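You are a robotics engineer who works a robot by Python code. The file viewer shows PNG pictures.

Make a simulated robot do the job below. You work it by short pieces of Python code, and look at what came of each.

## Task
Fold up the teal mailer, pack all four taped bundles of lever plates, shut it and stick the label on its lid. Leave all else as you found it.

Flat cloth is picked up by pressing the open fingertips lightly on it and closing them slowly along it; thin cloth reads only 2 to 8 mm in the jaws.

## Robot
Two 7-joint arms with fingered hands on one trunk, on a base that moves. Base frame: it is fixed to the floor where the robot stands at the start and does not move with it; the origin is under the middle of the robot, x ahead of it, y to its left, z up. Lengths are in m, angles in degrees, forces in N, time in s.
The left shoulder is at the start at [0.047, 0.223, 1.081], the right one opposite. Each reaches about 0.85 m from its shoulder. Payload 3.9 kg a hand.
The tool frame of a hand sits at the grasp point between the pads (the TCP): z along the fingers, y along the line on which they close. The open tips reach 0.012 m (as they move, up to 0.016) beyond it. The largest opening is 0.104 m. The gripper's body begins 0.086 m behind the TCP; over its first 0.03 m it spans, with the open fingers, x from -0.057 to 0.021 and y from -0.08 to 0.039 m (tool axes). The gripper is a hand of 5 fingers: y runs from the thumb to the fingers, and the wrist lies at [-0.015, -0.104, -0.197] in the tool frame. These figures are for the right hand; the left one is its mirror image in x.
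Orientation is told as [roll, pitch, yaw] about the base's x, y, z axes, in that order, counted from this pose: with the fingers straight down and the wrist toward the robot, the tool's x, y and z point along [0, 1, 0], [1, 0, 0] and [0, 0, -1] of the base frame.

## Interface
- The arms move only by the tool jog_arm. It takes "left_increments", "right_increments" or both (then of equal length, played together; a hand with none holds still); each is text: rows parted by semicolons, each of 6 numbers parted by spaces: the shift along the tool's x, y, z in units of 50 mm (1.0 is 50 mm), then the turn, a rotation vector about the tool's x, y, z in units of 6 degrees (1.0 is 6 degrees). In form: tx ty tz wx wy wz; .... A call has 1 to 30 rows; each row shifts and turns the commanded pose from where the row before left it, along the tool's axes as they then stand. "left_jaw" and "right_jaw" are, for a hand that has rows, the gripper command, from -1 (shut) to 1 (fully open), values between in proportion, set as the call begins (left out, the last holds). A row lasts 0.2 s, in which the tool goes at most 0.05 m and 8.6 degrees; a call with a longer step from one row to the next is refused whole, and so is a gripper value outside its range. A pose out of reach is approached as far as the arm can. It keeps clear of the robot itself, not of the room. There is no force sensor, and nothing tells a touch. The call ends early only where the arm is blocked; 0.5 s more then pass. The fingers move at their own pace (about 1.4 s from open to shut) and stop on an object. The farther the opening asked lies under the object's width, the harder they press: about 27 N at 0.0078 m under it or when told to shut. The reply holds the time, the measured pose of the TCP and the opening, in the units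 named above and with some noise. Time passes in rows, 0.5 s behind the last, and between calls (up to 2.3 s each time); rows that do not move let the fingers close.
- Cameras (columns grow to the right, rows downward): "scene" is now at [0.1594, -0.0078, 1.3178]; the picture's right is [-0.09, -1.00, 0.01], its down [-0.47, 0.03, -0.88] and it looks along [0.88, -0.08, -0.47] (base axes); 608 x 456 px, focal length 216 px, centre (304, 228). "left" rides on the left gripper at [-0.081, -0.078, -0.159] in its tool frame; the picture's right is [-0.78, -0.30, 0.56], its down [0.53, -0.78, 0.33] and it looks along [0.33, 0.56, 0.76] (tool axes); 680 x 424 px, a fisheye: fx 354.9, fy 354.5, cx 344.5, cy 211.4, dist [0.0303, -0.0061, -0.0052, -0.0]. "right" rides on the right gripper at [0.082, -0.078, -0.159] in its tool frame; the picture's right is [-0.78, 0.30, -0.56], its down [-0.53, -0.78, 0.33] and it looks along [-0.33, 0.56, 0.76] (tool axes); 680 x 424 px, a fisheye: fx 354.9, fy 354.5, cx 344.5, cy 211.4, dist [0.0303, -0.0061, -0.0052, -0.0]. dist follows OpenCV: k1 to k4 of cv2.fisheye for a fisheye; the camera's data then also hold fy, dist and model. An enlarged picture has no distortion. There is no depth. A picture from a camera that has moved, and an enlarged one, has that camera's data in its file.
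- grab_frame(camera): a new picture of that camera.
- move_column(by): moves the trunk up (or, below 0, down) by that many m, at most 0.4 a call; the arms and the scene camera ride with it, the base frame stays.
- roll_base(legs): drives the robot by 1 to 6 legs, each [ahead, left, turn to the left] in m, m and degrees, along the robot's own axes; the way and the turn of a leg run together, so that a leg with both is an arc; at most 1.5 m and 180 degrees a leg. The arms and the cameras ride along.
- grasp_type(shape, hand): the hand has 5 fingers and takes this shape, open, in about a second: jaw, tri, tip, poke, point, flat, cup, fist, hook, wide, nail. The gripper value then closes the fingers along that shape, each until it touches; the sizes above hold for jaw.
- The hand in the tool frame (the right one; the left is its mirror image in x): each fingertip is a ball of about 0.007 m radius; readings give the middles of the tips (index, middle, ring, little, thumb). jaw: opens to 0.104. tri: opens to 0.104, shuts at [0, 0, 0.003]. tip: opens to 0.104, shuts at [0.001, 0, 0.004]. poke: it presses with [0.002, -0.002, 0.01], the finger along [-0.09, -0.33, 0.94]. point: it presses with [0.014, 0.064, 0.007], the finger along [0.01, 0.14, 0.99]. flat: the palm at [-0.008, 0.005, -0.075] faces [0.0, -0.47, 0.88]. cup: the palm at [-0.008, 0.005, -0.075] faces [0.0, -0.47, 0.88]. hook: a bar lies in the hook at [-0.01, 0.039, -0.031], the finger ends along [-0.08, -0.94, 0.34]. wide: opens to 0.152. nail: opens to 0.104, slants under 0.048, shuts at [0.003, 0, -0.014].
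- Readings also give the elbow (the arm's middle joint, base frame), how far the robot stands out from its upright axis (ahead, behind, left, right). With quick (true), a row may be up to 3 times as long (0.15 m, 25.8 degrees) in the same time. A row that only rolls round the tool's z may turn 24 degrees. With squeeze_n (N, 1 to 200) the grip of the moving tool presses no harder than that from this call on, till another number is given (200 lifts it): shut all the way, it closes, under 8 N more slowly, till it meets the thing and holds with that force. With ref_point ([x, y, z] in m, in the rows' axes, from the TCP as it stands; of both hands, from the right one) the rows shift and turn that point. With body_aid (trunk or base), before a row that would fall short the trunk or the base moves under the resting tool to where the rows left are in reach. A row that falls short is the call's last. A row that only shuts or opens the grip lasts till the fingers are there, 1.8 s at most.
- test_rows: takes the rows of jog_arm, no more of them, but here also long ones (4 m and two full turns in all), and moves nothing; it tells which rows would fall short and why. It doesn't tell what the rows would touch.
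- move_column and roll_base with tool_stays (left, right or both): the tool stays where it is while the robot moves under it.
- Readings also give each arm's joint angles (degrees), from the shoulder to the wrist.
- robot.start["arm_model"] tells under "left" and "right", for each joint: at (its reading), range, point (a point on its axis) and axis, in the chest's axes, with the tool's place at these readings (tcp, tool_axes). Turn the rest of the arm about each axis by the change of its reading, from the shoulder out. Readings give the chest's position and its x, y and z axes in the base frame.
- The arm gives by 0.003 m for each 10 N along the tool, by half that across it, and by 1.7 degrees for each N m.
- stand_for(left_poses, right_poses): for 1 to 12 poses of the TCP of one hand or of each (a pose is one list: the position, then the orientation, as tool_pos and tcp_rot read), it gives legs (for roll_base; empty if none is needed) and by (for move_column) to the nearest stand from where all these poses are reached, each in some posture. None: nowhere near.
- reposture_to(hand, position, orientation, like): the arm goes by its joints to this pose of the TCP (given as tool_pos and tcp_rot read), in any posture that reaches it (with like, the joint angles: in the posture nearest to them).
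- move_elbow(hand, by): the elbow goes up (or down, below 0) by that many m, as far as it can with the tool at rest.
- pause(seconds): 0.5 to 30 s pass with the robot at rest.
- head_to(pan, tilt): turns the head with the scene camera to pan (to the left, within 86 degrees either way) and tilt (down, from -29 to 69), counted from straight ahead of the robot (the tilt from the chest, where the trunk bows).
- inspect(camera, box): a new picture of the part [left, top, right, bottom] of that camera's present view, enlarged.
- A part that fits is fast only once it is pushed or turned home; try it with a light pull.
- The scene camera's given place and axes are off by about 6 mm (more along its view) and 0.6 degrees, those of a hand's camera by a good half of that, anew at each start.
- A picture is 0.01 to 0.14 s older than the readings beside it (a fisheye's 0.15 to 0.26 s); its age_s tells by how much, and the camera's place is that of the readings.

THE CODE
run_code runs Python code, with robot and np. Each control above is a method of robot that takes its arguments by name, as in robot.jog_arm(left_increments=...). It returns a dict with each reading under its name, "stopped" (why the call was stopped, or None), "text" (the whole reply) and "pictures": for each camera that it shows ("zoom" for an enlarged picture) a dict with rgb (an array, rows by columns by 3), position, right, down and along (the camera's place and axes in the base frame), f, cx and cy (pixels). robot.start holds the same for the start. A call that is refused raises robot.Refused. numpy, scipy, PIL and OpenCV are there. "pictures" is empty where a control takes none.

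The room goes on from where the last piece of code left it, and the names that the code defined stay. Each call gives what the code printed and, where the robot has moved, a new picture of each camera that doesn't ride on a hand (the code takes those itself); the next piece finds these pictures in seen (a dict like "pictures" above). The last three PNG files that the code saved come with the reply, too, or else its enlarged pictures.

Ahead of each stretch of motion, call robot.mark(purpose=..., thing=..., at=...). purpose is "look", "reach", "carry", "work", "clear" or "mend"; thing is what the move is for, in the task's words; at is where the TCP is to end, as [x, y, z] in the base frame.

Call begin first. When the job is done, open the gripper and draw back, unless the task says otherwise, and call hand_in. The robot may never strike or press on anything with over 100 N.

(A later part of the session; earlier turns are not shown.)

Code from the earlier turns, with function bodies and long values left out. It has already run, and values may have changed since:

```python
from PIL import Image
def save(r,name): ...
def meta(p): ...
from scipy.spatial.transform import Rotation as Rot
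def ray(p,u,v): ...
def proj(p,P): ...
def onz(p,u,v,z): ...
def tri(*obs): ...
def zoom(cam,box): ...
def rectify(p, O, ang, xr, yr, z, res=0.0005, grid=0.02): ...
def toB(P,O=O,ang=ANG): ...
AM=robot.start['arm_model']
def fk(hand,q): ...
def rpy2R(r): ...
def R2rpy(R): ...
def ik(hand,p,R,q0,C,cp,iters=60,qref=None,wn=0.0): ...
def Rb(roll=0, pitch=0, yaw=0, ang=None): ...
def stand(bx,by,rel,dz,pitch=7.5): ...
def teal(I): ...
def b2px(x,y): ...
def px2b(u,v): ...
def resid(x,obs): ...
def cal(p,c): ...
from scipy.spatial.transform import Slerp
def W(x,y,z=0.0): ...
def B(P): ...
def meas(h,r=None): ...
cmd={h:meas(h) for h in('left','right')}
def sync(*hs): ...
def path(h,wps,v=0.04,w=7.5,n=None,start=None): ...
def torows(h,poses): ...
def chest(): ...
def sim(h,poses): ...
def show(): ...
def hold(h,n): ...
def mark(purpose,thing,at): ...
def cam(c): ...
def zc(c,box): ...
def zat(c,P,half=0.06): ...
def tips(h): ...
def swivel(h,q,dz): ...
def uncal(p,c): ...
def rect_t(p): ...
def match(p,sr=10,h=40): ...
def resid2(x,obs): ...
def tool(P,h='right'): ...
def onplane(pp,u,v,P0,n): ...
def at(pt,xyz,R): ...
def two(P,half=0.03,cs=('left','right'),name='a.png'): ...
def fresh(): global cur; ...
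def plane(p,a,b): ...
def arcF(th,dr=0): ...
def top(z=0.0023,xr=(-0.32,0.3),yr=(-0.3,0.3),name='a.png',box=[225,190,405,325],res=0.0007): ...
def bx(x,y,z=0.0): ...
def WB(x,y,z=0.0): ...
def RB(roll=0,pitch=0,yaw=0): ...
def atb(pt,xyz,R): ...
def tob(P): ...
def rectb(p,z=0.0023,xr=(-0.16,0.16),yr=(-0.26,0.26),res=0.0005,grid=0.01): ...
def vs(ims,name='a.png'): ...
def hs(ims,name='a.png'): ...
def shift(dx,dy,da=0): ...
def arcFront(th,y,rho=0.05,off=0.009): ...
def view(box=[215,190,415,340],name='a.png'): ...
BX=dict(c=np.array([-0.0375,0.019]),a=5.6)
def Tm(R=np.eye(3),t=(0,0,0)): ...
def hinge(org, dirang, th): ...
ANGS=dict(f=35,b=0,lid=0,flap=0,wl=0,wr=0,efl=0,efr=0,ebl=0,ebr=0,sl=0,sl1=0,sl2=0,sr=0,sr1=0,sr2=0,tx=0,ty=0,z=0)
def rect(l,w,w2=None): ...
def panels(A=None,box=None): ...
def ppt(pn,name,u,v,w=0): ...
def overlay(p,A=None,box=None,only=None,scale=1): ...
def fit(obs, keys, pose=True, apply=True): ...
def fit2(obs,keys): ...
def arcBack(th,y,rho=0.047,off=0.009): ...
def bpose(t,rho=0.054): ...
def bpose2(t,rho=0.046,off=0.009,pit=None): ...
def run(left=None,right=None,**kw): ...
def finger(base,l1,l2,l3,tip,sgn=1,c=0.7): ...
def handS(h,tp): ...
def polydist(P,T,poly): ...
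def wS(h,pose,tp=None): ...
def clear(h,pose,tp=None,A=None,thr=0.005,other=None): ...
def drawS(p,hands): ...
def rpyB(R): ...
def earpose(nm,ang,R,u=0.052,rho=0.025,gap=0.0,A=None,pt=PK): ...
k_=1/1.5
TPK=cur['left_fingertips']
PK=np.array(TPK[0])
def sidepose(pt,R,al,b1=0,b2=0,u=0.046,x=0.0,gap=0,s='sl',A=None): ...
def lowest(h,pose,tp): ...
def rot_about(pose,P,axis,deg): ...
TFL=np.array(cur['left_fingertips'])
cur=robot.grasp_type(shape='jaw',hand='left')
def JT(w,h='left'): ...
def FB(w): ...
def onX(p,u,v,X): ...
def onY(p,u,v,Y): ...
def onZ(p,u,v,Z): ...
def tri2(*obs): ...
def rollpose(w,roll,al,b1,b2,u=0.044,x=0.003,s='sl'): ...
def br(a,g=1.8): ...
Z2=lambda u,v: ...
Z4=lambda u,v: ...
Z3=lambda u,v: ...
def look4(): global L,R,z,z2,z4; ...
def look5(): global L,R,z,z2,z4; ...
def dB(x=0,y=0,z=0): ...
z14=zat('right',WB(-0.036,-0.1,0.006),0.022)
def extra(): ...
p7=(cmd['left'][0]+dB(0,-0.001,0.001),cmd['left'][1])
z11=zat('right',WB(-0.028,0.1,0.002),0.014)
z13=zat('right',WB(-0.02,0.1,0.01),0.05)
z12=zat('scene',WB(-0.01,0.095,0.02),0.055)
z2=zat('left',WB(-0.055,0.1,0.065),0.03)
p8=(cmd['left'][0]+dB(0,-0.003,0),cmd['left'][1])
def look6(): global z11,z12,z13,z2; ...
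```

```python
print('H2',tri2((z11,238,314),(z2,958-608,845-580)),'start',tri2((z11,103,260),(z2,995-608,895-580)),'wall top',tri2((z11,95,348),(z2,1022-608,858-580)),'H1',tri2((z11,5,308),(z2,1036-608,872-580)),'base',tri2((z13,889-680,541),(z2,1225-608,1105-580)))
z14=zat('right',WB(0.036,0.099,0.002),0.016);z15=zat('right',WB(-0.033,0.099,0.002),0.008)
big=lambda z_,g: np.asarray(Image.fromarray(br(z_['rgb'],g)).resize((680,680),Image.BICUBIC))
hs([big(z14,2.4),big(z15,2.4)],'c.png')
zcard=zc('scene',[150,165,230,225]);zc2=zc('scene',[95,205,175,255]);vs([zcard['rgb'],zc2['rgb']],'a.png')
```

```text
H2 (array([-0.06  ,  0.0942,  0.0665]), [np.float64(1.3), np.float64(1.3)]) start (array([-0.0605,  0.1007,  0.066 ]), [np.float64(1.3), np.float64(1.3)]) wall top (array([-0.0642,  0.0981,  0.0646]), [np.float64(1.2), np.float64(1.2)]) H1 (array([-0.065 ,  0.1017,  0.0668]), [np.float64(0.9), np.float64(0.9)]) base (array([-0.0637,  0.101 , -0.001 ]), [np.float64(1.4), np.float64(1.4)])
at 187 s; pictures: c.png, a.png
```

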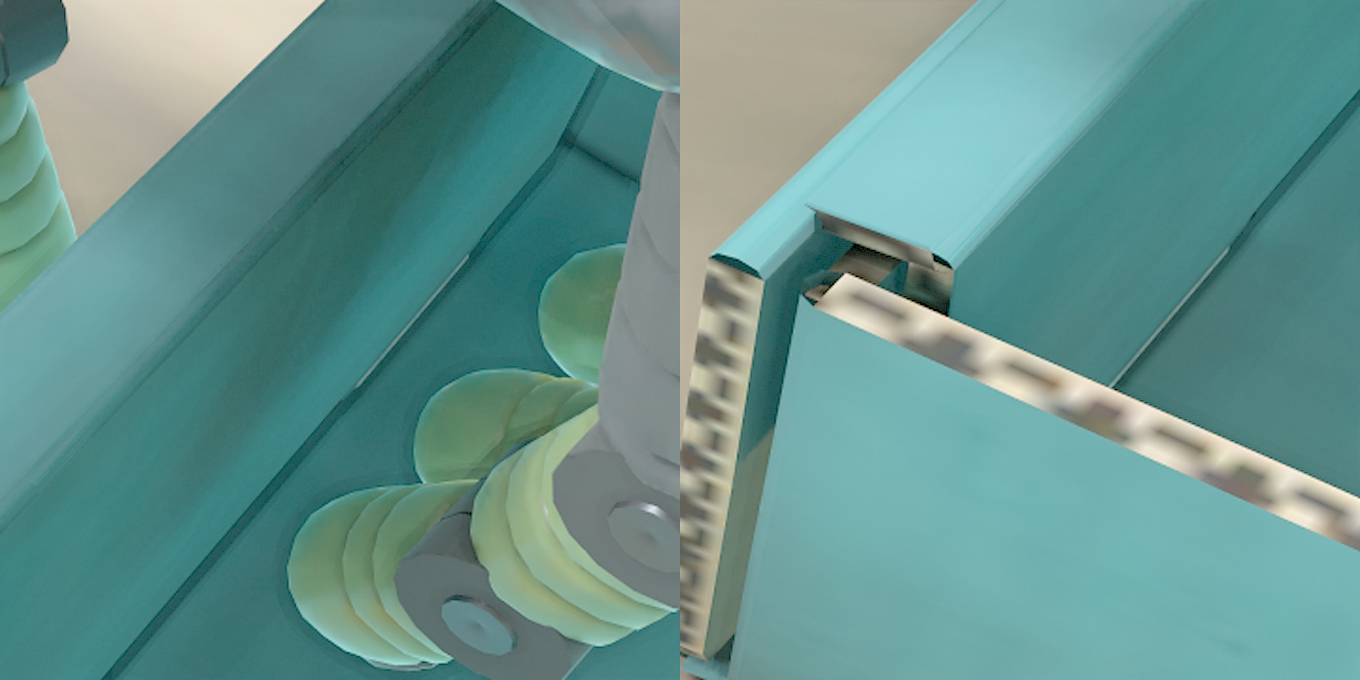

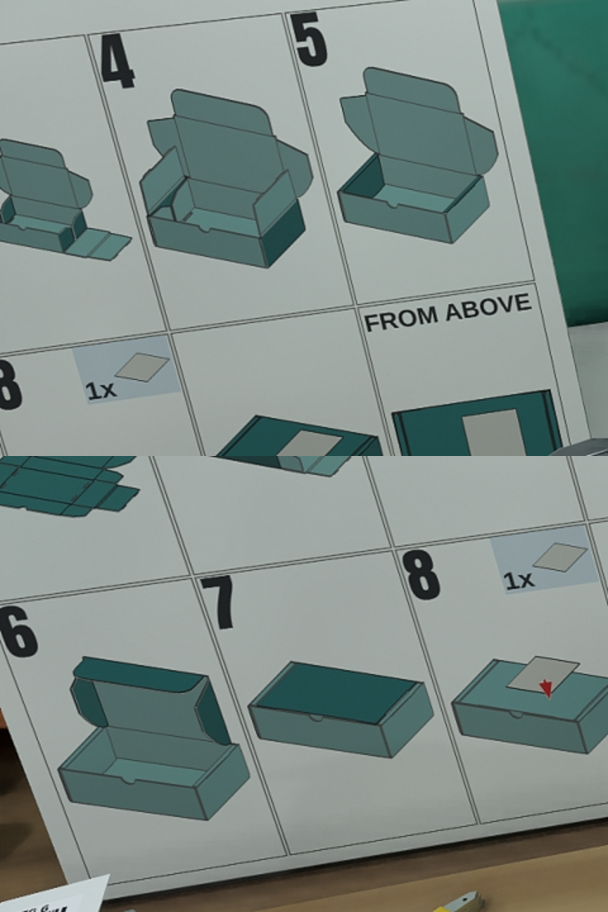

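```python
z,L,R=view([225,205,375,318])
ANGS.update(sl=89.5,sl1=87,sl2=93,f=90,b=85,lid=10,efl=90,ebl=90,ebr=0,efr=0)
vs([overlay(z,scale=1.5)],'a.png');vs([br(overlay(L,scale=1.5),1.3)],'b.png')
TPR=np.array(TPK)*np.array([-1,1,1]);PKR=TPR[0]
def earpose(nm,ang,R,u=0.052,rho=0.025,gap=0.0,A=None,pt=PK):
    pn=panels({**ANGS,**(A or {}),nm:ang});sg=-1 if nm in('ebl','efr') else 1
    P=ppt(pn,nm,u,sg*rho,-0.0092-gap);return (P-R@np.array(pt),R)
for roll,pitch,yaw in((36,-3,82),(36,-10,70),(40,-15,60),(42,0,105),(42,-10,90)):
    Rr=RB(roll,pitch,yaw);print(roll,pitch,yaw)
    w=[atb(PKR,(-0.02,-0.19,0.09),RB(roll/2,-12,yaw/2)),atb(PKR,(0.06,-0.195,0.05),Rr),earpose('ebr',0,Rr,u=0.056,gap=0.02,pt=PKR)]
    pr=path('right',w);sim('right',pr)
    for a in(0,60,90,120): p=earpose('ebr',a,Rr,u=0.055,pt=PKR);print('   ',a,clear('right',p,TPR,{'ebr':a},0.003))
```

```text
36 -3 82
right n 14 end q [  60.   24.  -27.   16.  105.  -97. -109.] maxerr 0.0402 q6min -102.0 elbow Y min -0.373 z min 0.155
    0 ['ebr-i2 -3', 'ebr-i3 -3', 'rwall-wrist -51']
    60 ['ebr-i3 0', 'ebr-i2 2', 'rwall-wrist -34']
    90 ['ebr-i3 -0', 'wr-palm -5', 'wr-l1 -4', 'rwall-wrist -8']
    120 ['ebr-i3 0', 'ebr-m2 3', 'wr-palm -8', 'wr-l1 -7']
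36 -10 70
right n 13 end q [  63.   23.  -31.    4.  114.  -92. -110.] maxerr 0.0111 q6min -94.0 elbow Y min -0.373 z min 0.155
    0 ['ebr-i2 -4', 'ebr-i3 -4', 'rwall-wrist -48']
    60 ['ebr-i3 0', 'ebr-i2 2', 'rwall-wrist -30']
    90 ['ebr-i3 -0', 'rwall-wrist -5']
    120 ['ebr-i3 0', 'wr-palm 0', 'wr-l1 1']
40 -15 60
right n 12 end q [ 50.  29. -25.  26. 120. -80. -97.] maxerr 0.0002 q6min -80.0 elbow Y min -0.373 z min 0.156
    0 ['ebr-i2 -4', 'ebr-i3 -4', 'rwall-wrist -45']
    60 ['ebr-i3 0', 'rwall-wrist -28']
    90 ['ebr-i3 -0', 'rwall-wrist -2']
    120 ['ebr-i3 0']
42 0 105
right n 17 end q [  61.   21.  -12.   15.   87. -111. -127.] maxerr 0.0806 q6min -112.0 elbow Y min -0.374 z min 0.153
    0 ['ebr-i2 -5', 'ebr-i3 -5', 'rwall-wrist -51']
    60 ['ebr-i3 0', 'rwall-wrist -34']
    90 ['ebr-i3 -0', 'wr-palm 2', 'wr-l1 3', 'rwall-wrist -8']
    120 ['ebr-i3 0', 'wr-palm -4', 'wr-l1 -0']
42 -10 90
right n 15 end q [  58.   25.  -23.   17.  108. -103. -118.] maxerr 0.0512 q6min -107.0 elbow Y min -0.375 z min 0.154
    0 ['ebr-i2 -7', 'ebr-i3 -7', 'rwall-wrist -60']
    60 ['ebr-i3 0', 'ebr-i2 2', 'rwall-wrist -42']
    90 ['ebr-i3 -0', 'rwall-wrist -17']
    120 ['ebr-i3 0']
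at 187 s; pictures: a.png, b.png
```

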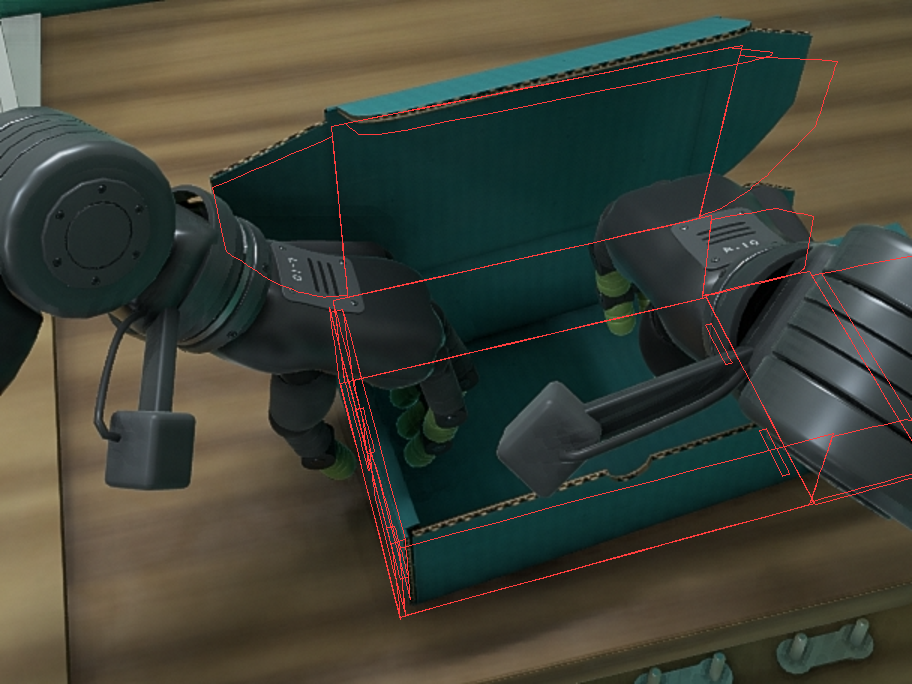

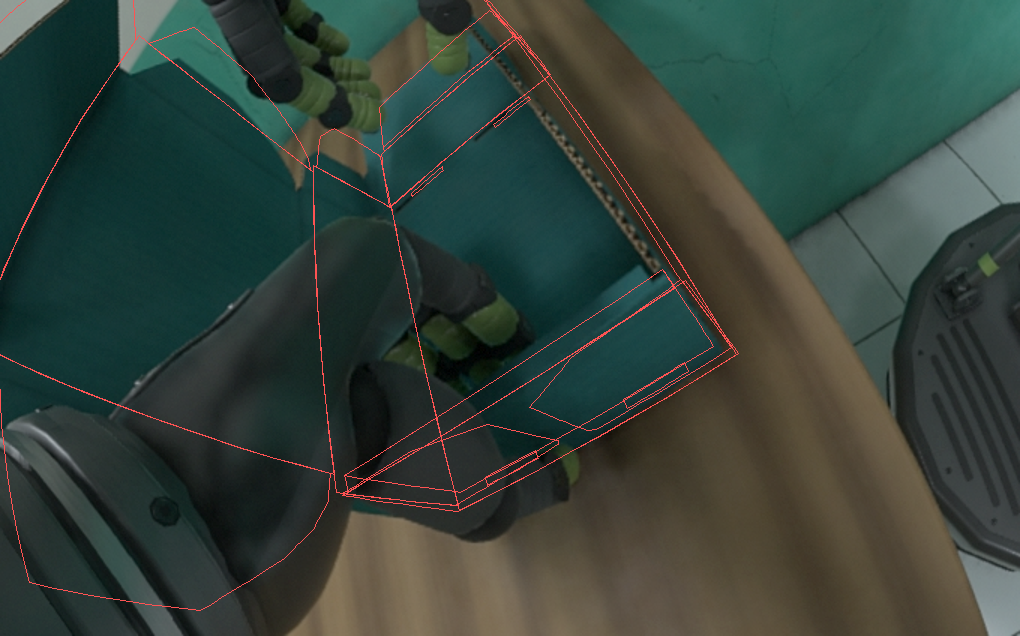

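```python
obs=[(z,325*k_,108*k_,'lid',0.133,0.097),(z,211*k_,180*k_,'wl',0.055,-0.108),(z,810*k_,33*k_,'wr',0.055,0.108),(z,412*k_,603*k_,'base',-0.0685,0.107),(z,413*k_,533*k_,'f',0.0645,-0.1045),(z,794*k_,190*k_,'ebr',0.0635,0.046),(L,718*k_,352*k_,'base',-0.0685,0.107),(L,660*k_,272*k_,'f',0.0645,-0.1045),(L,178*k_,58*k_,'wr',0.055,0.108),(L,485*k_,128*k_,'base',-0.036,-0.1005)]
fit2(obs,['b','lid','f']);print(BX)
def sim2(h,poses,dy=0,q0=None,verbose=False):
    C,cp=chest();u,_,vt=np.linalg.svd(C);C=u@vt;cp=cp+W(0,dy,0)-W(0,0,0);q=cur[h+'_joint angles'] if q0 is None else q0;E=[];Q=[];er=[]
    for p,R in poses:
        q,e,el=ik(h,p,R,q,C,cp);E.append(B(el));Q.append(q);er.append(e)
        if verbose: print('  ',np.round(q),round(e,4),B(el).round(2))
    print(h,'n',len(poses),'end q',np.round(Q[-1]),'maxerr %.4f'%max(er),'q4',np.round(np.min(Q,0)[3]),np.round(np.max(Q,0)[3]),'q6min',np.round(np.min(Q,0)[5]),'elbow Y min %.3f'%np.min(E,0)[1],'z min %.3f'%np.min(E,0)[2]);return Q[-1]
BXn={'c':BX['c'].copy(),'a':BX['a']}
MFR=np.array(TFL[1])*np.array([-1,1,1]);TFR=np.array(TFL)*np.array([-1,1,1])
for dy,a in((0.10,-12),(0.125,-12),(0.10,-20)):
    print('=====',dy,a);BX.update(c=np.array([-0.085,0.125]),a=a)
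    sh=W(0,dy,0)-W(0,0,0);s0=(cmd['right'][0]+sh,cmd['right'][1]);l0=(cmd['left'][0]+sh,cmd['left'][1])
    Rr=RB(38,-10,80)
    w=[atb(PKR,(-0.02,-0.19,0.09),RB(20,-12,40)),atb(PKR,(0.06,-0.195,0.05),Rr),earpose('ebr',0,Rr,u=0.056,gap=0.02,pt=PKR)]+[earpose('ebr',x,RB(40,-10,85),u=0.055,pt=PKR) for x in(30,60,90,120)]+[atb(PKR,(-0.03,-0.17,0.04),Rr),earpose('efr',0,Rr,u=0.056,gap=0.02,pt=PKR)]+[earpose('efr',x,Rr,u=0.055,pt=PKR) for x in(30,60,90,120)]
    q=sim2('right',path('right',w,start=s0),dy)
    w2=[atb(MFR,(-0.06,-0.26,0.08),RB(15,-8,55)),atb(MFR,(-0.06,-0.26,0.015),RB(14,-9,55)),atb(MFR,(-0.035,-0.22,0.015),RB(14,-9,55)),atb(MFR,(-0.02,-0.2,0.08),RB(17,-4,70)),atb(MFR,(0,-0.12,0.12),RB(18,0,86))]
    q=sim2('right',path('right',w2,start=w[-1]),dy,q);print([clear('right',p,TFR,{},0.02) for p in w2[1:3]])
    w3=[atb(FB(0.058),(0,-0.12,0.12),RB(20,0,88)),atb(FB(0.058),(0,-0.057,0.076),RB(20,0,90)),atb((0,0,0),(0,-0.103,0.03),RB(2,0,90))]
    q=sim2('right',path('right',w3,start=w2[-1]),dy,q)
    wl=[atb((0,0,0),(0.003,0.103,0.033),RB(-2,0,-90)),atb((0,0,0),(-0.01,0.09,0.1),RB(-2,-15,-90)),atb((0,0,0),(-0.01,-0.13,0.09),RB(-5,-22,-90)),atb((0,0,0),(-0.01,-0.07,0.015),RB(-5,-22,-90)),atb((0,0,0),(-0.01,0.02,0.015),RB(0,-25,-20)),atb((0,0,0),(-0.06,-0.098,0.07),RB(2,-30,0))]
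    sim2('left',path('left',wl,start=l0),dy)
BX.update(BXn)
```

```text
shift [12.4 -1.8  3.3] {'b': 84.858, 'lid': 8.967, 'f': 88.233} res [1.9 1.4 1.2 1.1 1.2 0.5 1.7 2.1 3.5 2. ]
{'c': array([-0.0592,  0.0059]), 'a': np.float64(5.770169852887463)}
===== 0.1 -12
right n 23 end q [ 11.  49. -25.  94. 126. -48. -89.] maxerr 0.0002 q4 57.0 132.0 q6min -78.0 elbow Y min -0.288 z min 0.156
right n 15 end q [ 23.  64. -27.  91. 119. -71. -78.] maxerr 0.0001 q4 91.0 106.0 q6min -71.0 elbow Y min -0.284 z min 0.186
[['sr2-m3 15', 'rwall-wrist 10'], ['sr2-m3 6', 'sr2-r3 7', 'table-m3 8']]
right n 8 end q [ 40.  49. -46.  95.  90. -69. -55.] maxerr 0.0000 q4 92.0 95.0 q6min -72.0 elbow Y min -0.256 z min 0.206
left n 26 end q [  0. -23. -57.  95. -63. -65.  46.] maxerr 0.0001 q4 82.0 105.0 q6min -75.0 elbow Y min 0.339 z min 0.062
===== 0.125 -12
right n 24 end q [ 11.  51. -24.  91. 129. -52. -92.] maxerr 0.0001 q4 50.0 132.0 q6min -79.0 elbow Y min -0.265 z min 0.156
right n 15 end q [ 23.  64. -26.  86. 121. -74. -81.] maxerr 0.0001 q4 86.0 101.0 q6min -74.0 elbow Y min -0.259 z min 0.193
[['sr2-m3 15', 'rwall-wrist 10'], ['sr2-m3 6', 'sr2-r3 7', 'table-m3 8']]
right n 8 end q [ 39.  51. -44.  93.  93. -70. -59.] maxerr 0.0000 q4 88.0 93.0 q6min -75.0 elbow Y min -0.233 z min 0.211
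left n 26 end q [ 13. -21. -66.  89. -55. -76.  56.] maxerr 0.0001 q4 79.0 102.0 q6min -76.0 elbow Y min 0.368 z min 0.066
===== 0.1 -20
right n 23 end q [ 18.  63. -48. 103. -26.  26.  72.] maxerr 0.0002 q4 71.0 136.0 q6min -80.0 elbow Y min -0.290 z min 0.153
right n 15 end q [-52. 122.   2. 102.  25.  40.  43.] maxerr 0.0002 q4 102.0 118.0 q6min 22.0 elbow Y min -0.291 z min 0.252
[['sr2-m3 15'], ['sr2-m3 6', 'sr2-r3 7', 'table-r3 10']]
right n 8 end q [-64. 146.  16. 102.  32.  20.  51.] maxerr 0.0001 q4 102.0 104.0 q6min 20.0 elbow Y min -0.248 z min 0.470
left n 27 end q [ -7. -21. -53. 103. -57. -55.  33.] maxerr 0.0002 q4 74.0 107.0 q6min -79.0 elbow Y min 0.351 z min 0.062
at 187 s; pictures: none, as the robot has not moved
```

```python
z,L,R=view([170,170,430,365])
```

```text
at 187 s; pictures: a.png, b.png
```

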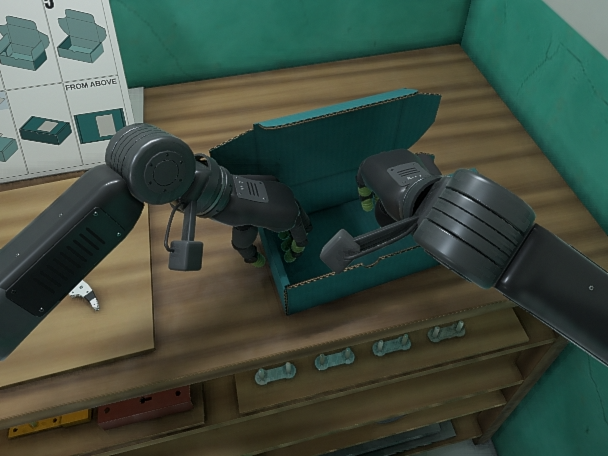

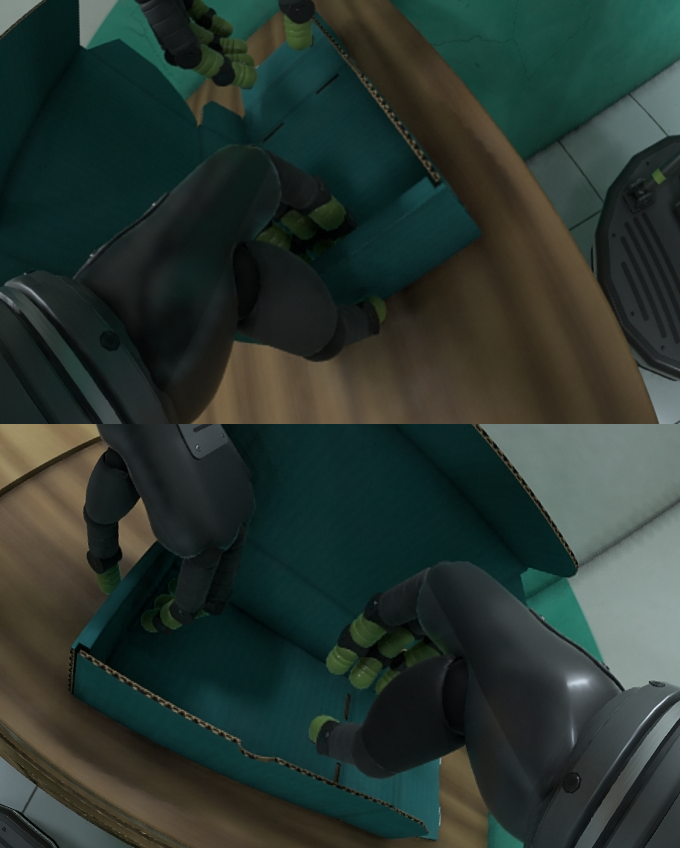

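```python
z1=zat('right',WB(-0.036,0.1,0.003),0.022)
z2=zat('right',WB(0,0.1,0.03),0.09)
z3=zat('scene',WB(0,-0.17,0.0),0.12)
z4=zat('left',WB(0,-0.17,0.0),0.12)
vs([np.hstack([br(z1['rgb'],2.4),br(z2['rgb'],2.2)])],'c.png')
vs([br(z3['rgb'],1.6)],'a.png');vs([br(z4['rgb'],1.6)],'b.png')
show()
```

```text
left B [-0.0729  0.1087  0.033 ] err mm [-0.1  2.4 -0. ] deg 0.5 w 0.0241 q [45.6, 19.0, -51.3, 89.9, 66.3, -71.4, -33.3] elb [-0.25  0.45  0.17]
right B [-0.0926 -0.019   0.1018] err mm [ 2.6  4.3 -3.2] deg 0.2 w 0.0244 q [26.9, 33.9, -39.4, 129.5, 10.1, -86.5, 42.2] elb [-0.4  -0.24  0.14]
at 187 s; pictures: c.png, a.png, b.png
```

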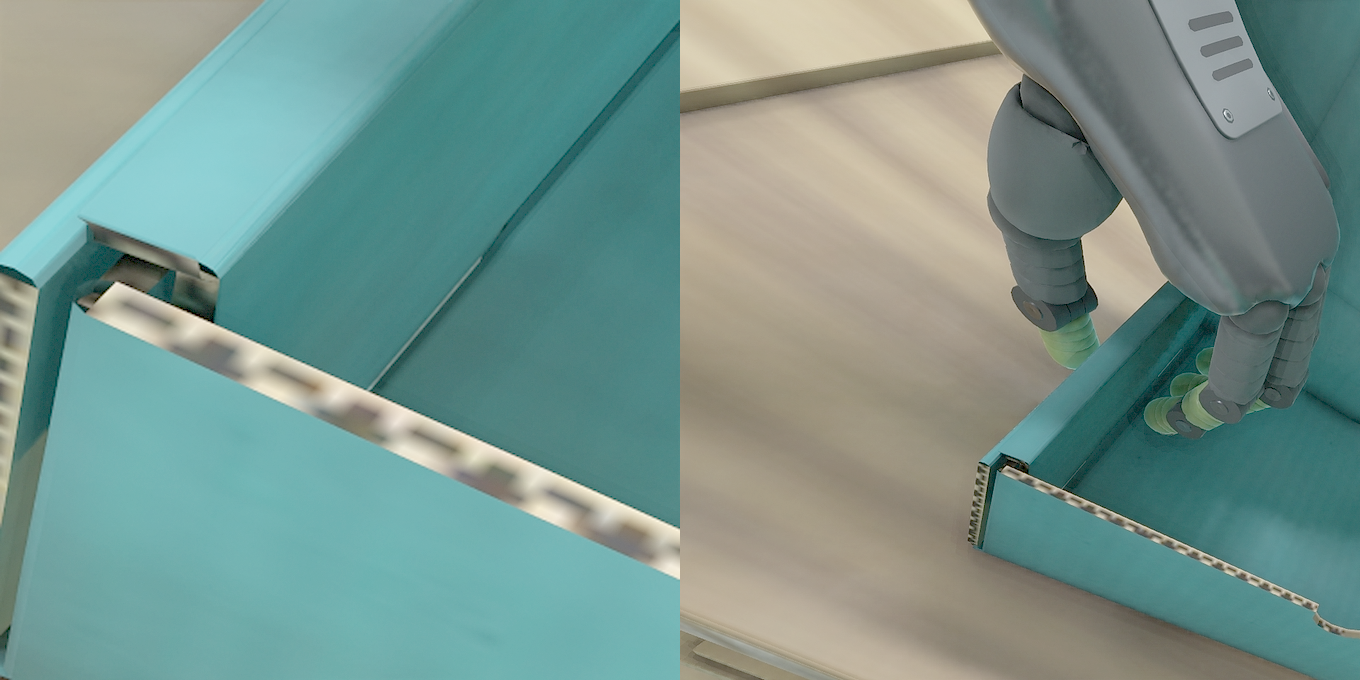

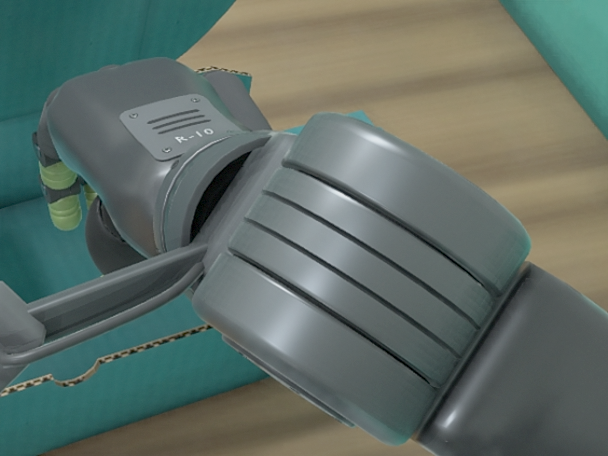

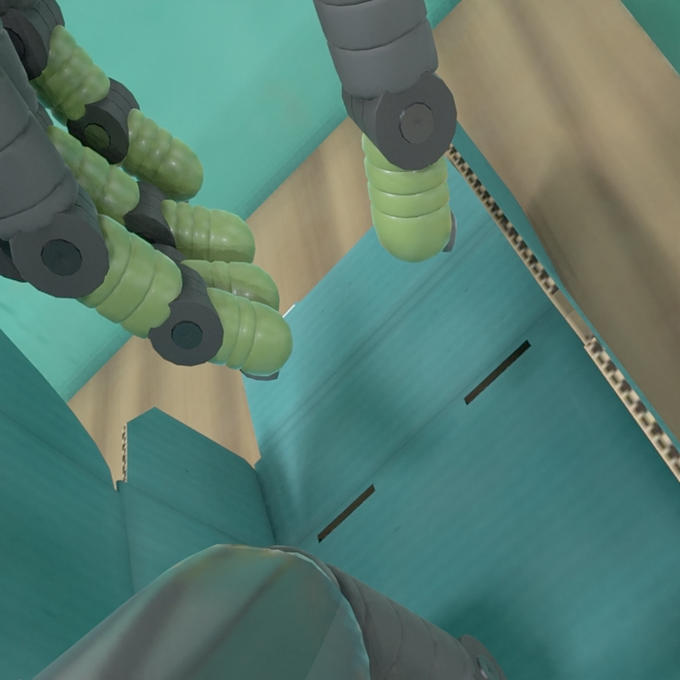

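```python
z=zc('scene',[230,200,410,335]);L=cam('left');R=cam('right')
vs([overlay(z,scale=1.5)],'a.png');vs([overlay(L,scale=1.5),overlay(R,scale=1.5)],'b.png')
print([tob(t).round(4) for t in tips('left')], tob(cmd['left'][0]))
```

```text
[array([-0.0101,  0.0847,  0.0295]), array([0.0074, 0.0841, 0.0285]), array([0.023 , 0.0834, 0.0326]), array([0.0374, 0.082 , 0.0453]), array([-0.0028,  0.123 ,  0.0292])] [-0.0035  0.1012  0.033 ]
at 187 s; pictures: a.png, b.png
```

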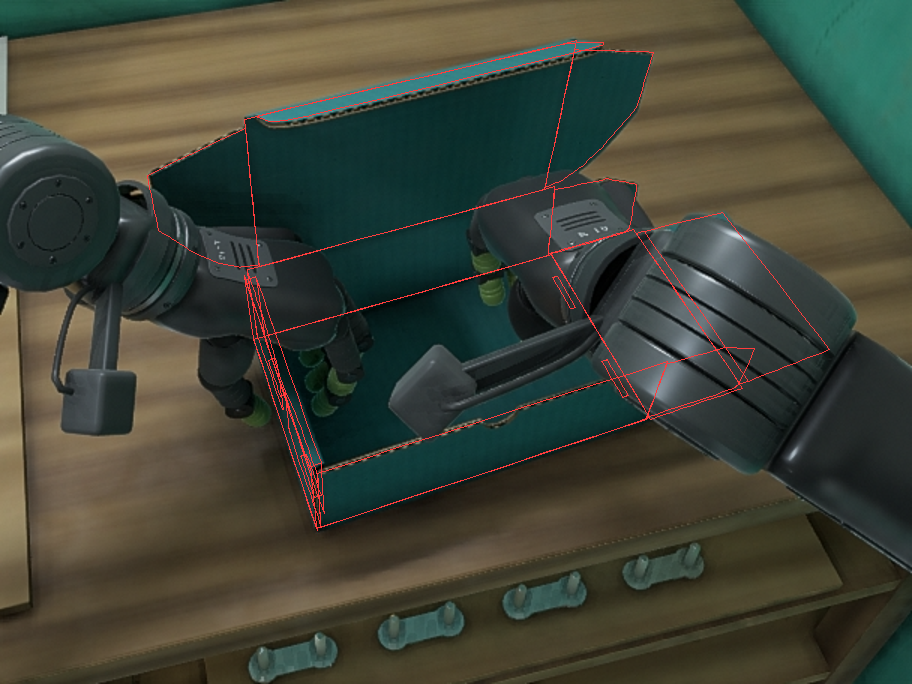

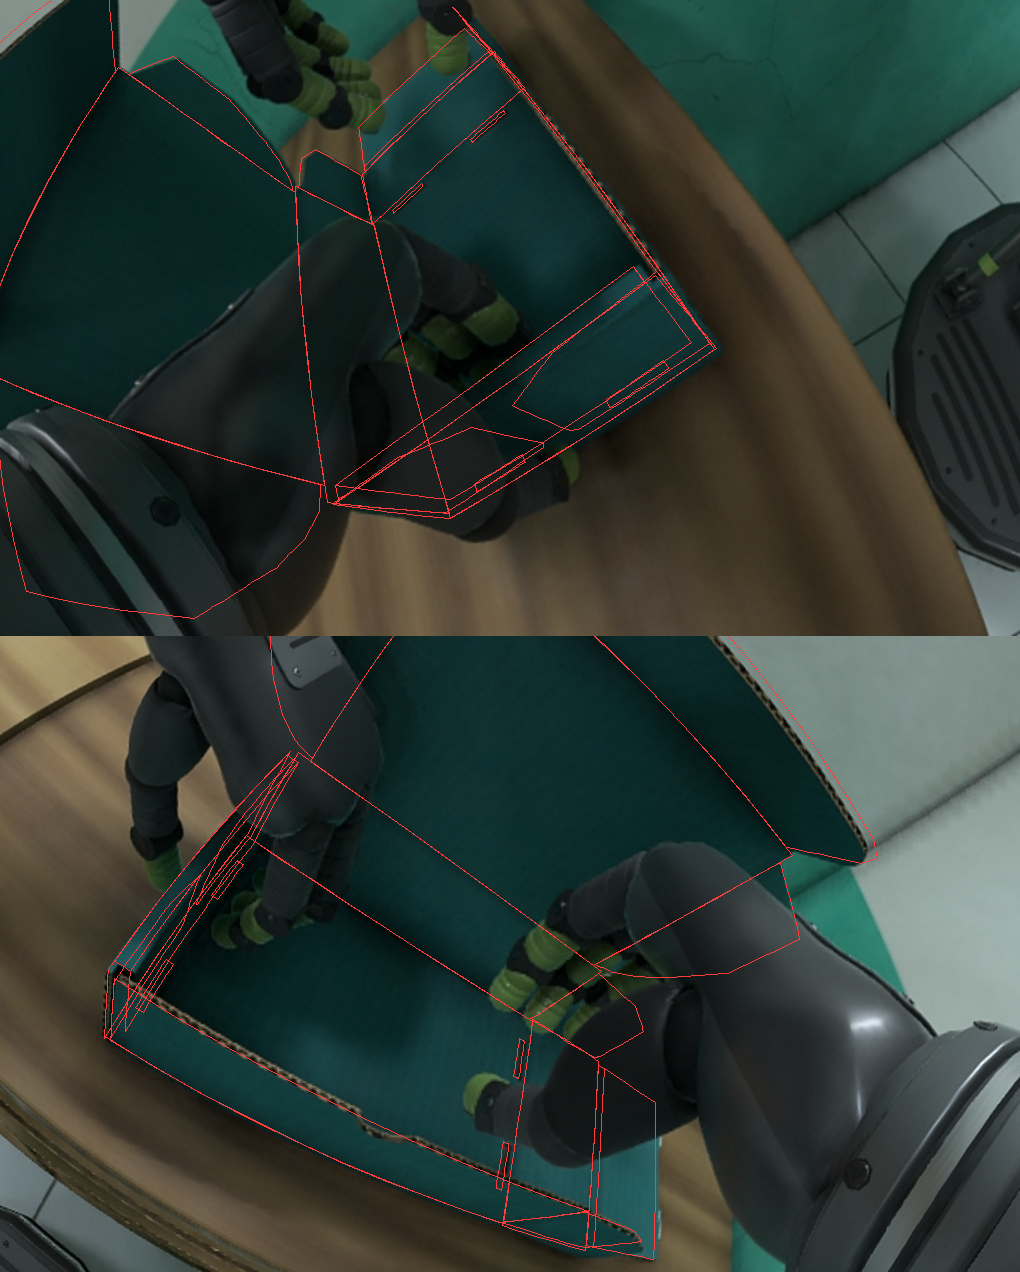

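```python
BX0=dict(c=BX['c'].copy(),a=float(BX['a']))
print(PKR,TPR,TFR,MFR)
def plan_ears(start):
    Rb1=RB(40,-8,98);Rb2=RB(38,-10,80);Rf1=RB(38,-6,72);Rf2=RB(36,-10,80)
    sl=lambda A_,B_,t:Slerp([0,1],Rot.from_matrix([A_,B_]))(t).as_matrix()
    a=[atb(PKR,(0.0,-0.17,0.09),RB(30,-10,70)),atb(PKR,(0.06,-0.19,0.045),RB(40,-8,90)),atb(PKR,(0.088,-0.178,0.029),Rb1),earpose('ebr',0,Rb1,u=0.055,gap=0.008,pt=PKR)]
    b=[earpose('ebr',t,sl(Rb1,Rb2,min(1,t/100)),u=0.055,pt=PKR) for t in range(10,131,15)]
    return a,b
BX.update(c=np.array([-0.085,0.125]),a=-12.0)
a,b=plan_ears(None)
st=(cmd['right'][0]+W(0,0.125,0)-W(0,0,0),cmd['right'][1])
P=path('right',a+b,v=0.035,start=st)
q=sim2('right',P,dy=0.125,verbose=True)
for p in a: print(clear('right',p,TPR))
for t,p in zip(range(10,131,15),b): print(t,clear('right',p,TPR,A={'ebr':t}))
BX.update(BX0)
```

```text
[0.0023 0.     0.0027] [[ 0.0023  0.      0.0027]
 [-0.0094 -0.0046 -0.0473]
 [-0.0255 -0.0074 -0.0548]
 [-0.0369 -0.0077 -0.062 ]
 [ 0.0062 -0.0031 -0.0405]] [[ 0.0122  0.0959 -0.0248]
 [-0.0115  0.1063 -0.019 ]
 [-0.0326  0.0976 -0.0236]
 [-0.0545  0.076  -0.0357]
 [ 0.0396  0.055  -0.0473]] [-0.0115  0.1063 -0.019 ]
   [ 24.  39. -36. 131.  16. -80.  40.] 0.0 [-0.42 -0.15  0.15]
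   [ 19.  49. -31. 131.  25. -66.  36.] 0.0001 [-0.46 -0.19  0.18]
   [ 14.  59. -27. 129.  36. -50.  29.] 0.0001 [-0.49 -0.22  0.22]
   [ 12.  69. -27. 125.  49. -34.  19.] 0.0 [-0.51 -0.24  0.26]
   [ 16.  77. -36. 120.  75. -19.  -5.] 0.0 [-0.51 -0.26  0.31]
   [ 14.  78. -33. 113. 116. -21. -49.] 0.0001 [-0.52 -0.26  0.31]
   [  8.  73. -24. 106. 131. -33. -69.] 0.0 [-0.52 -0.25  0.29]
   [ 10.  69. -22.  98. 135. -45. -79.] 0.0 [-0.51 -0.24  0.26]
   [ 14.  63. -21.  88. 136. -57. -87.] 0.0001 [-0.49 -0.23  0.24]
   [ 24.  55. -24.  73. 134. -71. -96.] 0.0002 [-0.45 -0.21  0.21]
   [  35.   46.  -28.   53.  131.  -85. -106.] 0.0 [-0.4  -0.18  0.2 ]
   [  47.   38.  -32.   33.  125.  -94. -118.] 0.0 [-0.34 -0.15  0.21]
   [  41.   40.  -31.   44.  127.  -89. -114.] 0.0002 [-0.36 -0.15  0.2 ]
   [  28.   46.  -27.   64.  131.  -77. -105.] 0.0 [-0.42 -0.18  0.18]
   [ 20.  49. -25.  77. 132. -64. -98.] 0.0001 [-0.46 -0.19  0.18]
   [ 18.  49. -27.  84. 130. -55. -92.] 0.0 [-0.46 -0.18  0.18]
   [ 20.  47. -28.  84. 128. -54. -90.] 0.0 [-0.45 -0.18  0.17]
right n 17 end q [ 20.  47. -28.  84. 128. -54. -90.] maxerr 0.0002 q4 33.0 131.0 q6min -94.0 elbow Y min -0.257 z min 0.151
[]
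[]
[]
['ebr-i2 1', 'ebr-i3 1']
10 ['ebr-i2 -6', 'ebr-i3 -6']
25 ['ebr-i2 -4', 'ebr-i3 -4']
40 ['ebr-i2 -1', 'ebr-i3 -1']
55 ['ebr-i3 -0', 'ebr-i2 1']
70 ['ebr-i3 0', 'ebr-i2 3']
85 ['ebr-i3 0', 'ebr-i2 5']
100 ['ebr-i3 0']
115 ['ebr-i3 0']
130 ['ebr-i3 -0', 'wr-palm -0', 'wr-l1 1']
at 187 s; pictures: none, as the robot has not moved
```

```python
import itertools
BX.update(c=np.array([-0.085,0.125]),a=-12.0)
C,cp=chest();u_,_,vt=np.linalg.svd(C);C=u_@vt;cp2=cp+W(0,0.125,0)-W(0,0,0)
def mind(h,pose,tp,A,skip=()):
    P,r,N=wS(h,pose,tp);best=(1,'')
    for k,(T,poly) in panels({**ANGS,**A}).items():
        if k.startswith('slot'):continue
        d=polydist(P,T,poly)-r
        for i in np.argsort(d):
            if (k,N[i]) in skip: continue
            if d[i]<best[0]:best=(d[i],k+'-'+N[i])
            break
    return best
q0=np.array([20,49,-27,84,120,-54,-80.])
for nm,ang in(('ebr',0),('ebr',65),('ebr',130),('efr',0),('efr',65),('efr',130)):
    res=[]
    for ro,pi,ya in itertools.product((25,35,45,55),(-20,-10,0,8),(40,55,70,85,100)):
        p=earpose(nm,ang,RB(ro,pi,ya),u=0.055,pt=PKR)
        A={nm:ang};
        if nm=='efr':A['ebr']=64
        d,w=mind('right',p,TPR,A,skip={(nm,'i3')})
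        if d<0.0005: continue
        q,e,el=ik('right',p[0],p[1],q0,C,cp2)
        if e<0.001 and q[3]>45: res.append((round(d*1000,1),w,ro,pi,ya,np.round(q).astype(int).tolist(),round(B(el)[1],2)))
    res.sort(reverse=True);print(nm,ang,len(res))
    for r in res[:9]:print('  ',r)
BX.update(BX0)
```

```text
ebr 0 17
   (np.float64(6.8), 'ebr-i2', 55, 8, 40, [32, 41, -28, 49, 136, -71, -61], np.float64(-0.16))
   (np.float64(6.2), 'ebr-i2', 45, 8, 40, [32, 46, -31, 59, 128, -63, -54], np.float64(-0.18))
   (np.float64(6.1), 'ebr-i2', 35, 8, 40, [33, 50, -35, 68, 119, -57, -46], np.float64(-0.19))
   (np.float64(6.0), 'ebr-i2', 25, 8, 40, [37, 53, -41, 75, 108, -53, -36], np.float64(-0.2))
   (np.float64(4.4), 'ebr-i2', 55, 0, 40, [24, 43, -23, 59, 138, -61, -63], np.float64(-0.16))
   (np.float64(4.3), 'ebr-i2', 45, 8, 55, [38, 41, -30, 46, 129, -77, -72], np.float64(-0.16))
   (np.float64(4.2), 'ebr-i2', 35, 8, 55, [37, 45, -33, 57, 122, -70, -64], np.float64(-0.17))
   (np.float64(4.2), 'ebr-i2', 25, 8, 55, [39, 49, -38, 65, 114, -65, -56], np.float64(-0.19))
   (np.float64(3.5), 'ebr-i2', 45, 0, 40, [24, 48, -26, 68, 130, -53, -57], np.float64(-0.18))
ebr 65 55
   (np.float64(13.2), 'ebr-i2', 55, 8, 40, [18, 48, -25, 71, 139, -60, -58], np.float64(-0.18))
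   (np.float64(12.7), 'ebr-i2', 55, 0, 40, [10, 48, -19, 77, 141, -51, -62], np.float64(-0.18))
   (np.float64(11.9), 'ebr-i2', 55, 8, 55, [23, 43, -24, 60, 139, -74, -73], np.float64(-0.16))
   (np.float64(11.7), 'ebr-i2', 55, -10, 40, [2, 46, -13, 84, 143, -42, -69], np.float64(-0.17))
   (np.float64(11.3), 'ebr-i2', 55, 0, 55, [16, 44, -19, 68, 141, -65, -77], np.float64(-0.17))
   (np.float64(10.9), 'ebr-i2', 55, 8, 70, [30, 39, -26, 49, 138, -87, -87], np.float64(-0.15))
   (np.float64(10.5), 'ebr-i2', 45, 8, 40, [19, 53, -28, 79, 130, -53, -50], np.float64(-0.2))
   (np.float64(10.3), 'ebr-i2', 55, -20, 40, [-5, 41, -7, 90, 145, -35, -78], np.float64(-0.15))
   (np.float64(10.1), 'ebr-i2', 55, -10, 55, [7, 43, -13, 76, 143, -56, -83], np.float64(-0.16))
ebr 130 32
   (np.float64(11.8), 'ebr-i2', 45, -20, 100, [16, 41, -19, 80, 127, -65, -114], np.float64(-0.15))
   (np.float64(10.7), 'ebr-i2', 45, -20, 85, [11, 41, -17, 84, 129, -55, -104], np.float64(-0.15))
   (np.float64(10.5), 'ebr-m1', 55, -20, 40, [-4, 37, -12, 95, 138, -27, -76], np.float64(-0.13))
   (np.float64(9.9), 'ebr-i2', 45, -20, 70, [6, 41, -15, 89, 131, -44, -94], np.float64(-0.15))
   (np.float64(9.6), 'sr-t1', 55, -20, 55, [0, 35, -11, 88, 139, -40, -89], np.float64(-0.12))
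   (np.float64(9.3), 'ebr-i2', 35, -20, 100, [19, 45, -24, 87, 119, -59, -105], np.float64(-0.17))
   (np.float64(8.8), 'sr-t1', 55, -10, 100, [24, 35, -21, 62, 133, -82, -116], np.float64(-0.13))
   (np.float64(8.7), 'ebr-r2', 45, -10, 100, [25, 39, -24, 71, 127, -75, -109], np.float64(-0.15))
   (np.float64(8.1), 'ebr-i2', 35, -20, 85, [13, 46, -22, 91, 121, -49, -96], np.float64(-0.17))
efr 0 34
   (np.float64(8.2), 'efr-i2', 55, -20, 100, [-7, 46, -3, 83, 143, -77, -127], np.float64(-0.17))
   (np.float64(8.1), 'efr-i2', 45, -20, 100, [-10, 52, -4, 91, 138, -68, -123], np.float64(-0.19))
   (np.float64(8.1), 'efr-i2', 35, -20, 100, [-11, 58, -6, 99, 132, -59, -118], np.float64(-0.21))
   (np.float64(7.1), 'efr-m2', 25, -20, 100, [-9, 66, -11, 106, 125, -51, -110], np.float64(-0.23))
   (np.float64(6.3), 'efr-i2', 55, -20, 85, [-13, 45, -1, 86, 147, -69, -118], np.float64(-0.16))
   (np.float64(6.1), 'efr-i2', 45, -20, 85, [-16, 50, -1, 94, 142, -60, -115], np.float64(-0.18))
   (np.float64(6.1), 'efr-i2', 35, -20, 85, [-18, 57, -2, 101, 136, -51, -110], np.float64(-0.21))
   (np.float64(5.9), 'efr-m1', 25, -20, 85, [-18, 65, -5, 108, 129, -41, -103], np.float64(-0.23))
   (np.float64(5.2), 'efr-i2', 55, -10, 100, [2, 47, -10, 76, 142, -85, -121], np.float64(-0.18))
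efr 65 71
   (np.float64(12.0), 'efr-i2', 55, -20, 40, [-16, 41, -2, 97, 147, -34, -82], np.float64(-0.14))
   (np.float64(10.4), 'efr-i2', 55, -10, 40, [-10, 47, -8, 93, 146, -40, -73], np.float64(-0.17))
   (np.float64(10.3), 'efr-i2', 55, -10, 55, [-4, 45, -9, 86, 146, -53, -86], np.float64(-0.17))
   (np.float64(9.4), 'efr-i2', 45, -20, 100, [5, 48, -12, 84, 133, -69, -119], np.float64(-0.18))
   (np.float64(9.1), 'efr-i2', 45, -20, 40, [-17, 47, -4, 103, 139, -25, -77], np.float64(-0.17))
   (np.float64(9.0), 'efr-i2', 55, 0, 70, [11, 45, -17, 71, 143, -74, -91], np.float64(-0.17))
   (np.float64(8.9), 'efr-i2', 45, -10, 100, [14, 47, -18, 76, 133, -78, -113], np.float64(-0.18))
   (np.float64(8.8), 'sr2-t1', 55, -20, 55, [-11, 40, -3, 91, 147, -46, -94], np.float64(-0.15))
   (np.float64(8.8), 'efr-i2', 45, -20, 85, [-1, 47, -9, 87, 137, -60, -110], np.float64(-0.18))
efr 130 38
   (np.float64(5.1), 'efr-i2', 45, -10, 70, [4, 46, -18, 92, 132, -49, -88], np.float64(-0.17))
   (np.float64(5.1), 'efr-i2', 25, 8, 55, [25, 57, -41, 99, 106, -45, -37], np.float64(-0.21))
   (np.float64(5.0), 'efr-t2', 25, 0, 40, [24, 65, -47, 110, 81, -24, -3], np.float64(-0.23))
   (np.float64(4.9), 'efr-i2', 35, 8, 85, [26, 45, -32, 78, 124, -73, -81], np.float64(-0.17))
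   (np.float64(4.7), 'efr-i2', 45, 0, 100, [24, 41, -26, 73, 129, -81, -104], np.float64(-0.16))
   (np.float64(4.7), 'ebr-l3', 45, 8, 100, [30, 38, -30, 64, 129, -89, -102], np.float64(-0.15))
   (np.float64(4.6), 'efr-t2', 55, -20, 55, [-9, 36, -8, 95, 141, -39, -92], np.float64(-0.13))
   (np.float64(4.6), 'efr-i2', 35, 0, 70, [15, 51, -28, 92, 123, -52, -72], np.float64(-0.19))
   (np.float64(4.6), 'ebr-l3', 45, 0, 85, [18, 44, -25, 78, 131, -70, -93], np.float64(-0.16))
at 187 s; pictures: none, as the robot has not moved
```

```python
print(AM['right']['range'])
pl=(WB(-0.0035,0.1033,0.033),RB(0,0,-90))
mark('reach','teal mailer (left side wall)',pl[0])
run(left=path('left',[pl],n=2)+[pl]*1,left_jaw=-1,squeeze_n=200)
G0=(cmd['left'][0].copy(),cmd['left'][1].copy())
mark('carry','teal mailer',pl[0]+W(0,0.125,0)-W(0,0,0))
m0=meas('left');m0r=meas('right')
cur=robot.roll_base(legs=[[-0.0105,0.125,0]])
print(cur['text'][:900])
sync('left','right');show()
print(B(m0[0]),B(meas('left')[0]),rpyB(m0[1]),rpyB(meas('left')[1]))
```

```text
[[-66.0, 170.0], [-23.0, 147.0], [-147.0, 147.0], [2.0, 144.0], [-164.0, 164.0], [-115.0, 115.0], [-172.0, 172.0]]
left B [-0.0727  0.1097  0.0342] err mm [0.3 1.4 1.2] deg 0.1 w 0.0075 q [45.7, 19.0, -51.9, 91.2, 63.0, -72.0, -28.5] elb [-0.24  0.45  0.17]
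right B [-0.0926 -0.0191  0.1018] err mm [ 2.6  4.2 -3.2] deg 0.2 w 0.0244 q [26.9, 33.9, -39.4, 129.5, 10.1, -86.5, 42.2] elb [-0.4  -0.24  0.14]
time_s: 190.3
left_tool_pos: [0.617, 0.2627, 0.8366]
left_tcp_rot: [0.0, -0.2, -68.5]
left_gripper_width: 0.0041
left_shape: jaw
left_fingertips: [[-0.0056, 0.0084, 0.0037], [0.011, 0.0074, 0.0033], [0.0269, 0.006, -0.0005], [0.0417, 0.0049, -0.012], [-0.0007, -0.0094, 0.0022]]
left_joint angles: [45.7, 19.0, -51.9, 91.3, 63.1, -72.0, -28.5]
left_elbow: [0.3552, 0.5468, 0.9684]
right_tool_pos: [0.6329, 0.1332, 0.9047]
right_tcp_rot: [-3.2, -12.2, 18.8]
right_gripper_width: 0.0244
right_shape: jaw
right_fingertips: [[0.0062, 0.0192, 0.0044], [-0.0111, 0.0196, 0.0036], [-0.0281, 0.0204, 0.0002], [-0.0427, 0.0215, -0.0111], [0.0002, -0.0206, 0.003]]
right_joint angles: [26.9, 33.9, -39.4, 129.5, 10.1, -86.5, 42.2]
right_elbow: [0.3941, -0.1687, 0.9392]
trunk travel left (down, up): [-0.302, 0.089]
robot x, y, heading: [0.1743, 0.1935, 10.7]
stands out: [0.515, 0.366, 0.392, 0.472]
chest pos
left B [-0.0715  0.2406  0.0346] err mm [0. 0. 0.] deg 0.0 w 0.0041 q [45.7, 19.0, -51.9, 91.3, 63.1, -72.0, -28.5] elb [-0.25  0.58  0.17]
right B [-0.0913  0.1116  0.1027] err mm [0. 0. 0.] deg 0.0 w 0.0244 q [26.9, 33.9, -39.4, 129.5, 10.1, -86.5, 42.2] elb [-0.4  -0.11  0.14]
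[-0.0727  0.1097  0.0342] [-0.0715  0.2406  0.0346] [ -0.1   0.1 -90. ] [ -0.2  -0.  -90. ]
at 190 s; pictures: scene
```

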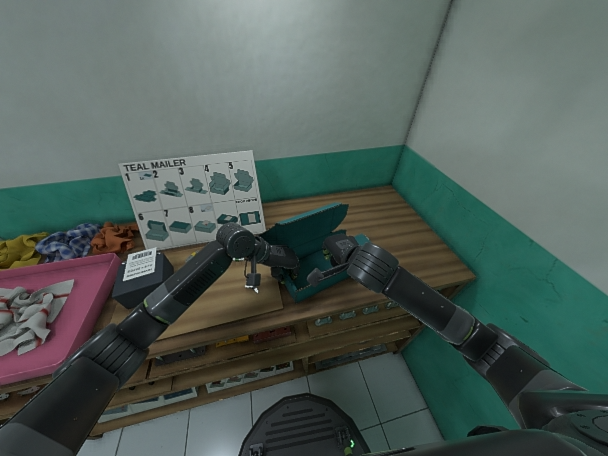

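```python
BX['c']=BX['c']+(B(meas('left')[0])-B(m0[0]))[:2];BX['a']=BX['a']-0.2
z1=zat('right',WB(-0.036,0.1,0.003),0.022)
z2=zat('right',WB(0,0.1,0.03),0.09)
vs([np.hstack([br(z1['rgb'],2.4),br(z2['rgb'],2.2)])],'c.png')
z=zat('scene',WB(0,-0.02,0.06),0.19);L=cam('left');R=cam('right')
vs([overlay(z,scale=1.5)],'a.png');vs([overlay(L,scale=1.5),overlay(R,scale=1.5)],'b.png')
print(BX)
```

```text
{'c': array([-0.058 ,  0.1368]), 'a': 5.570169852887463}
at 190 s; pictures: c.png, a.png, b.png
```

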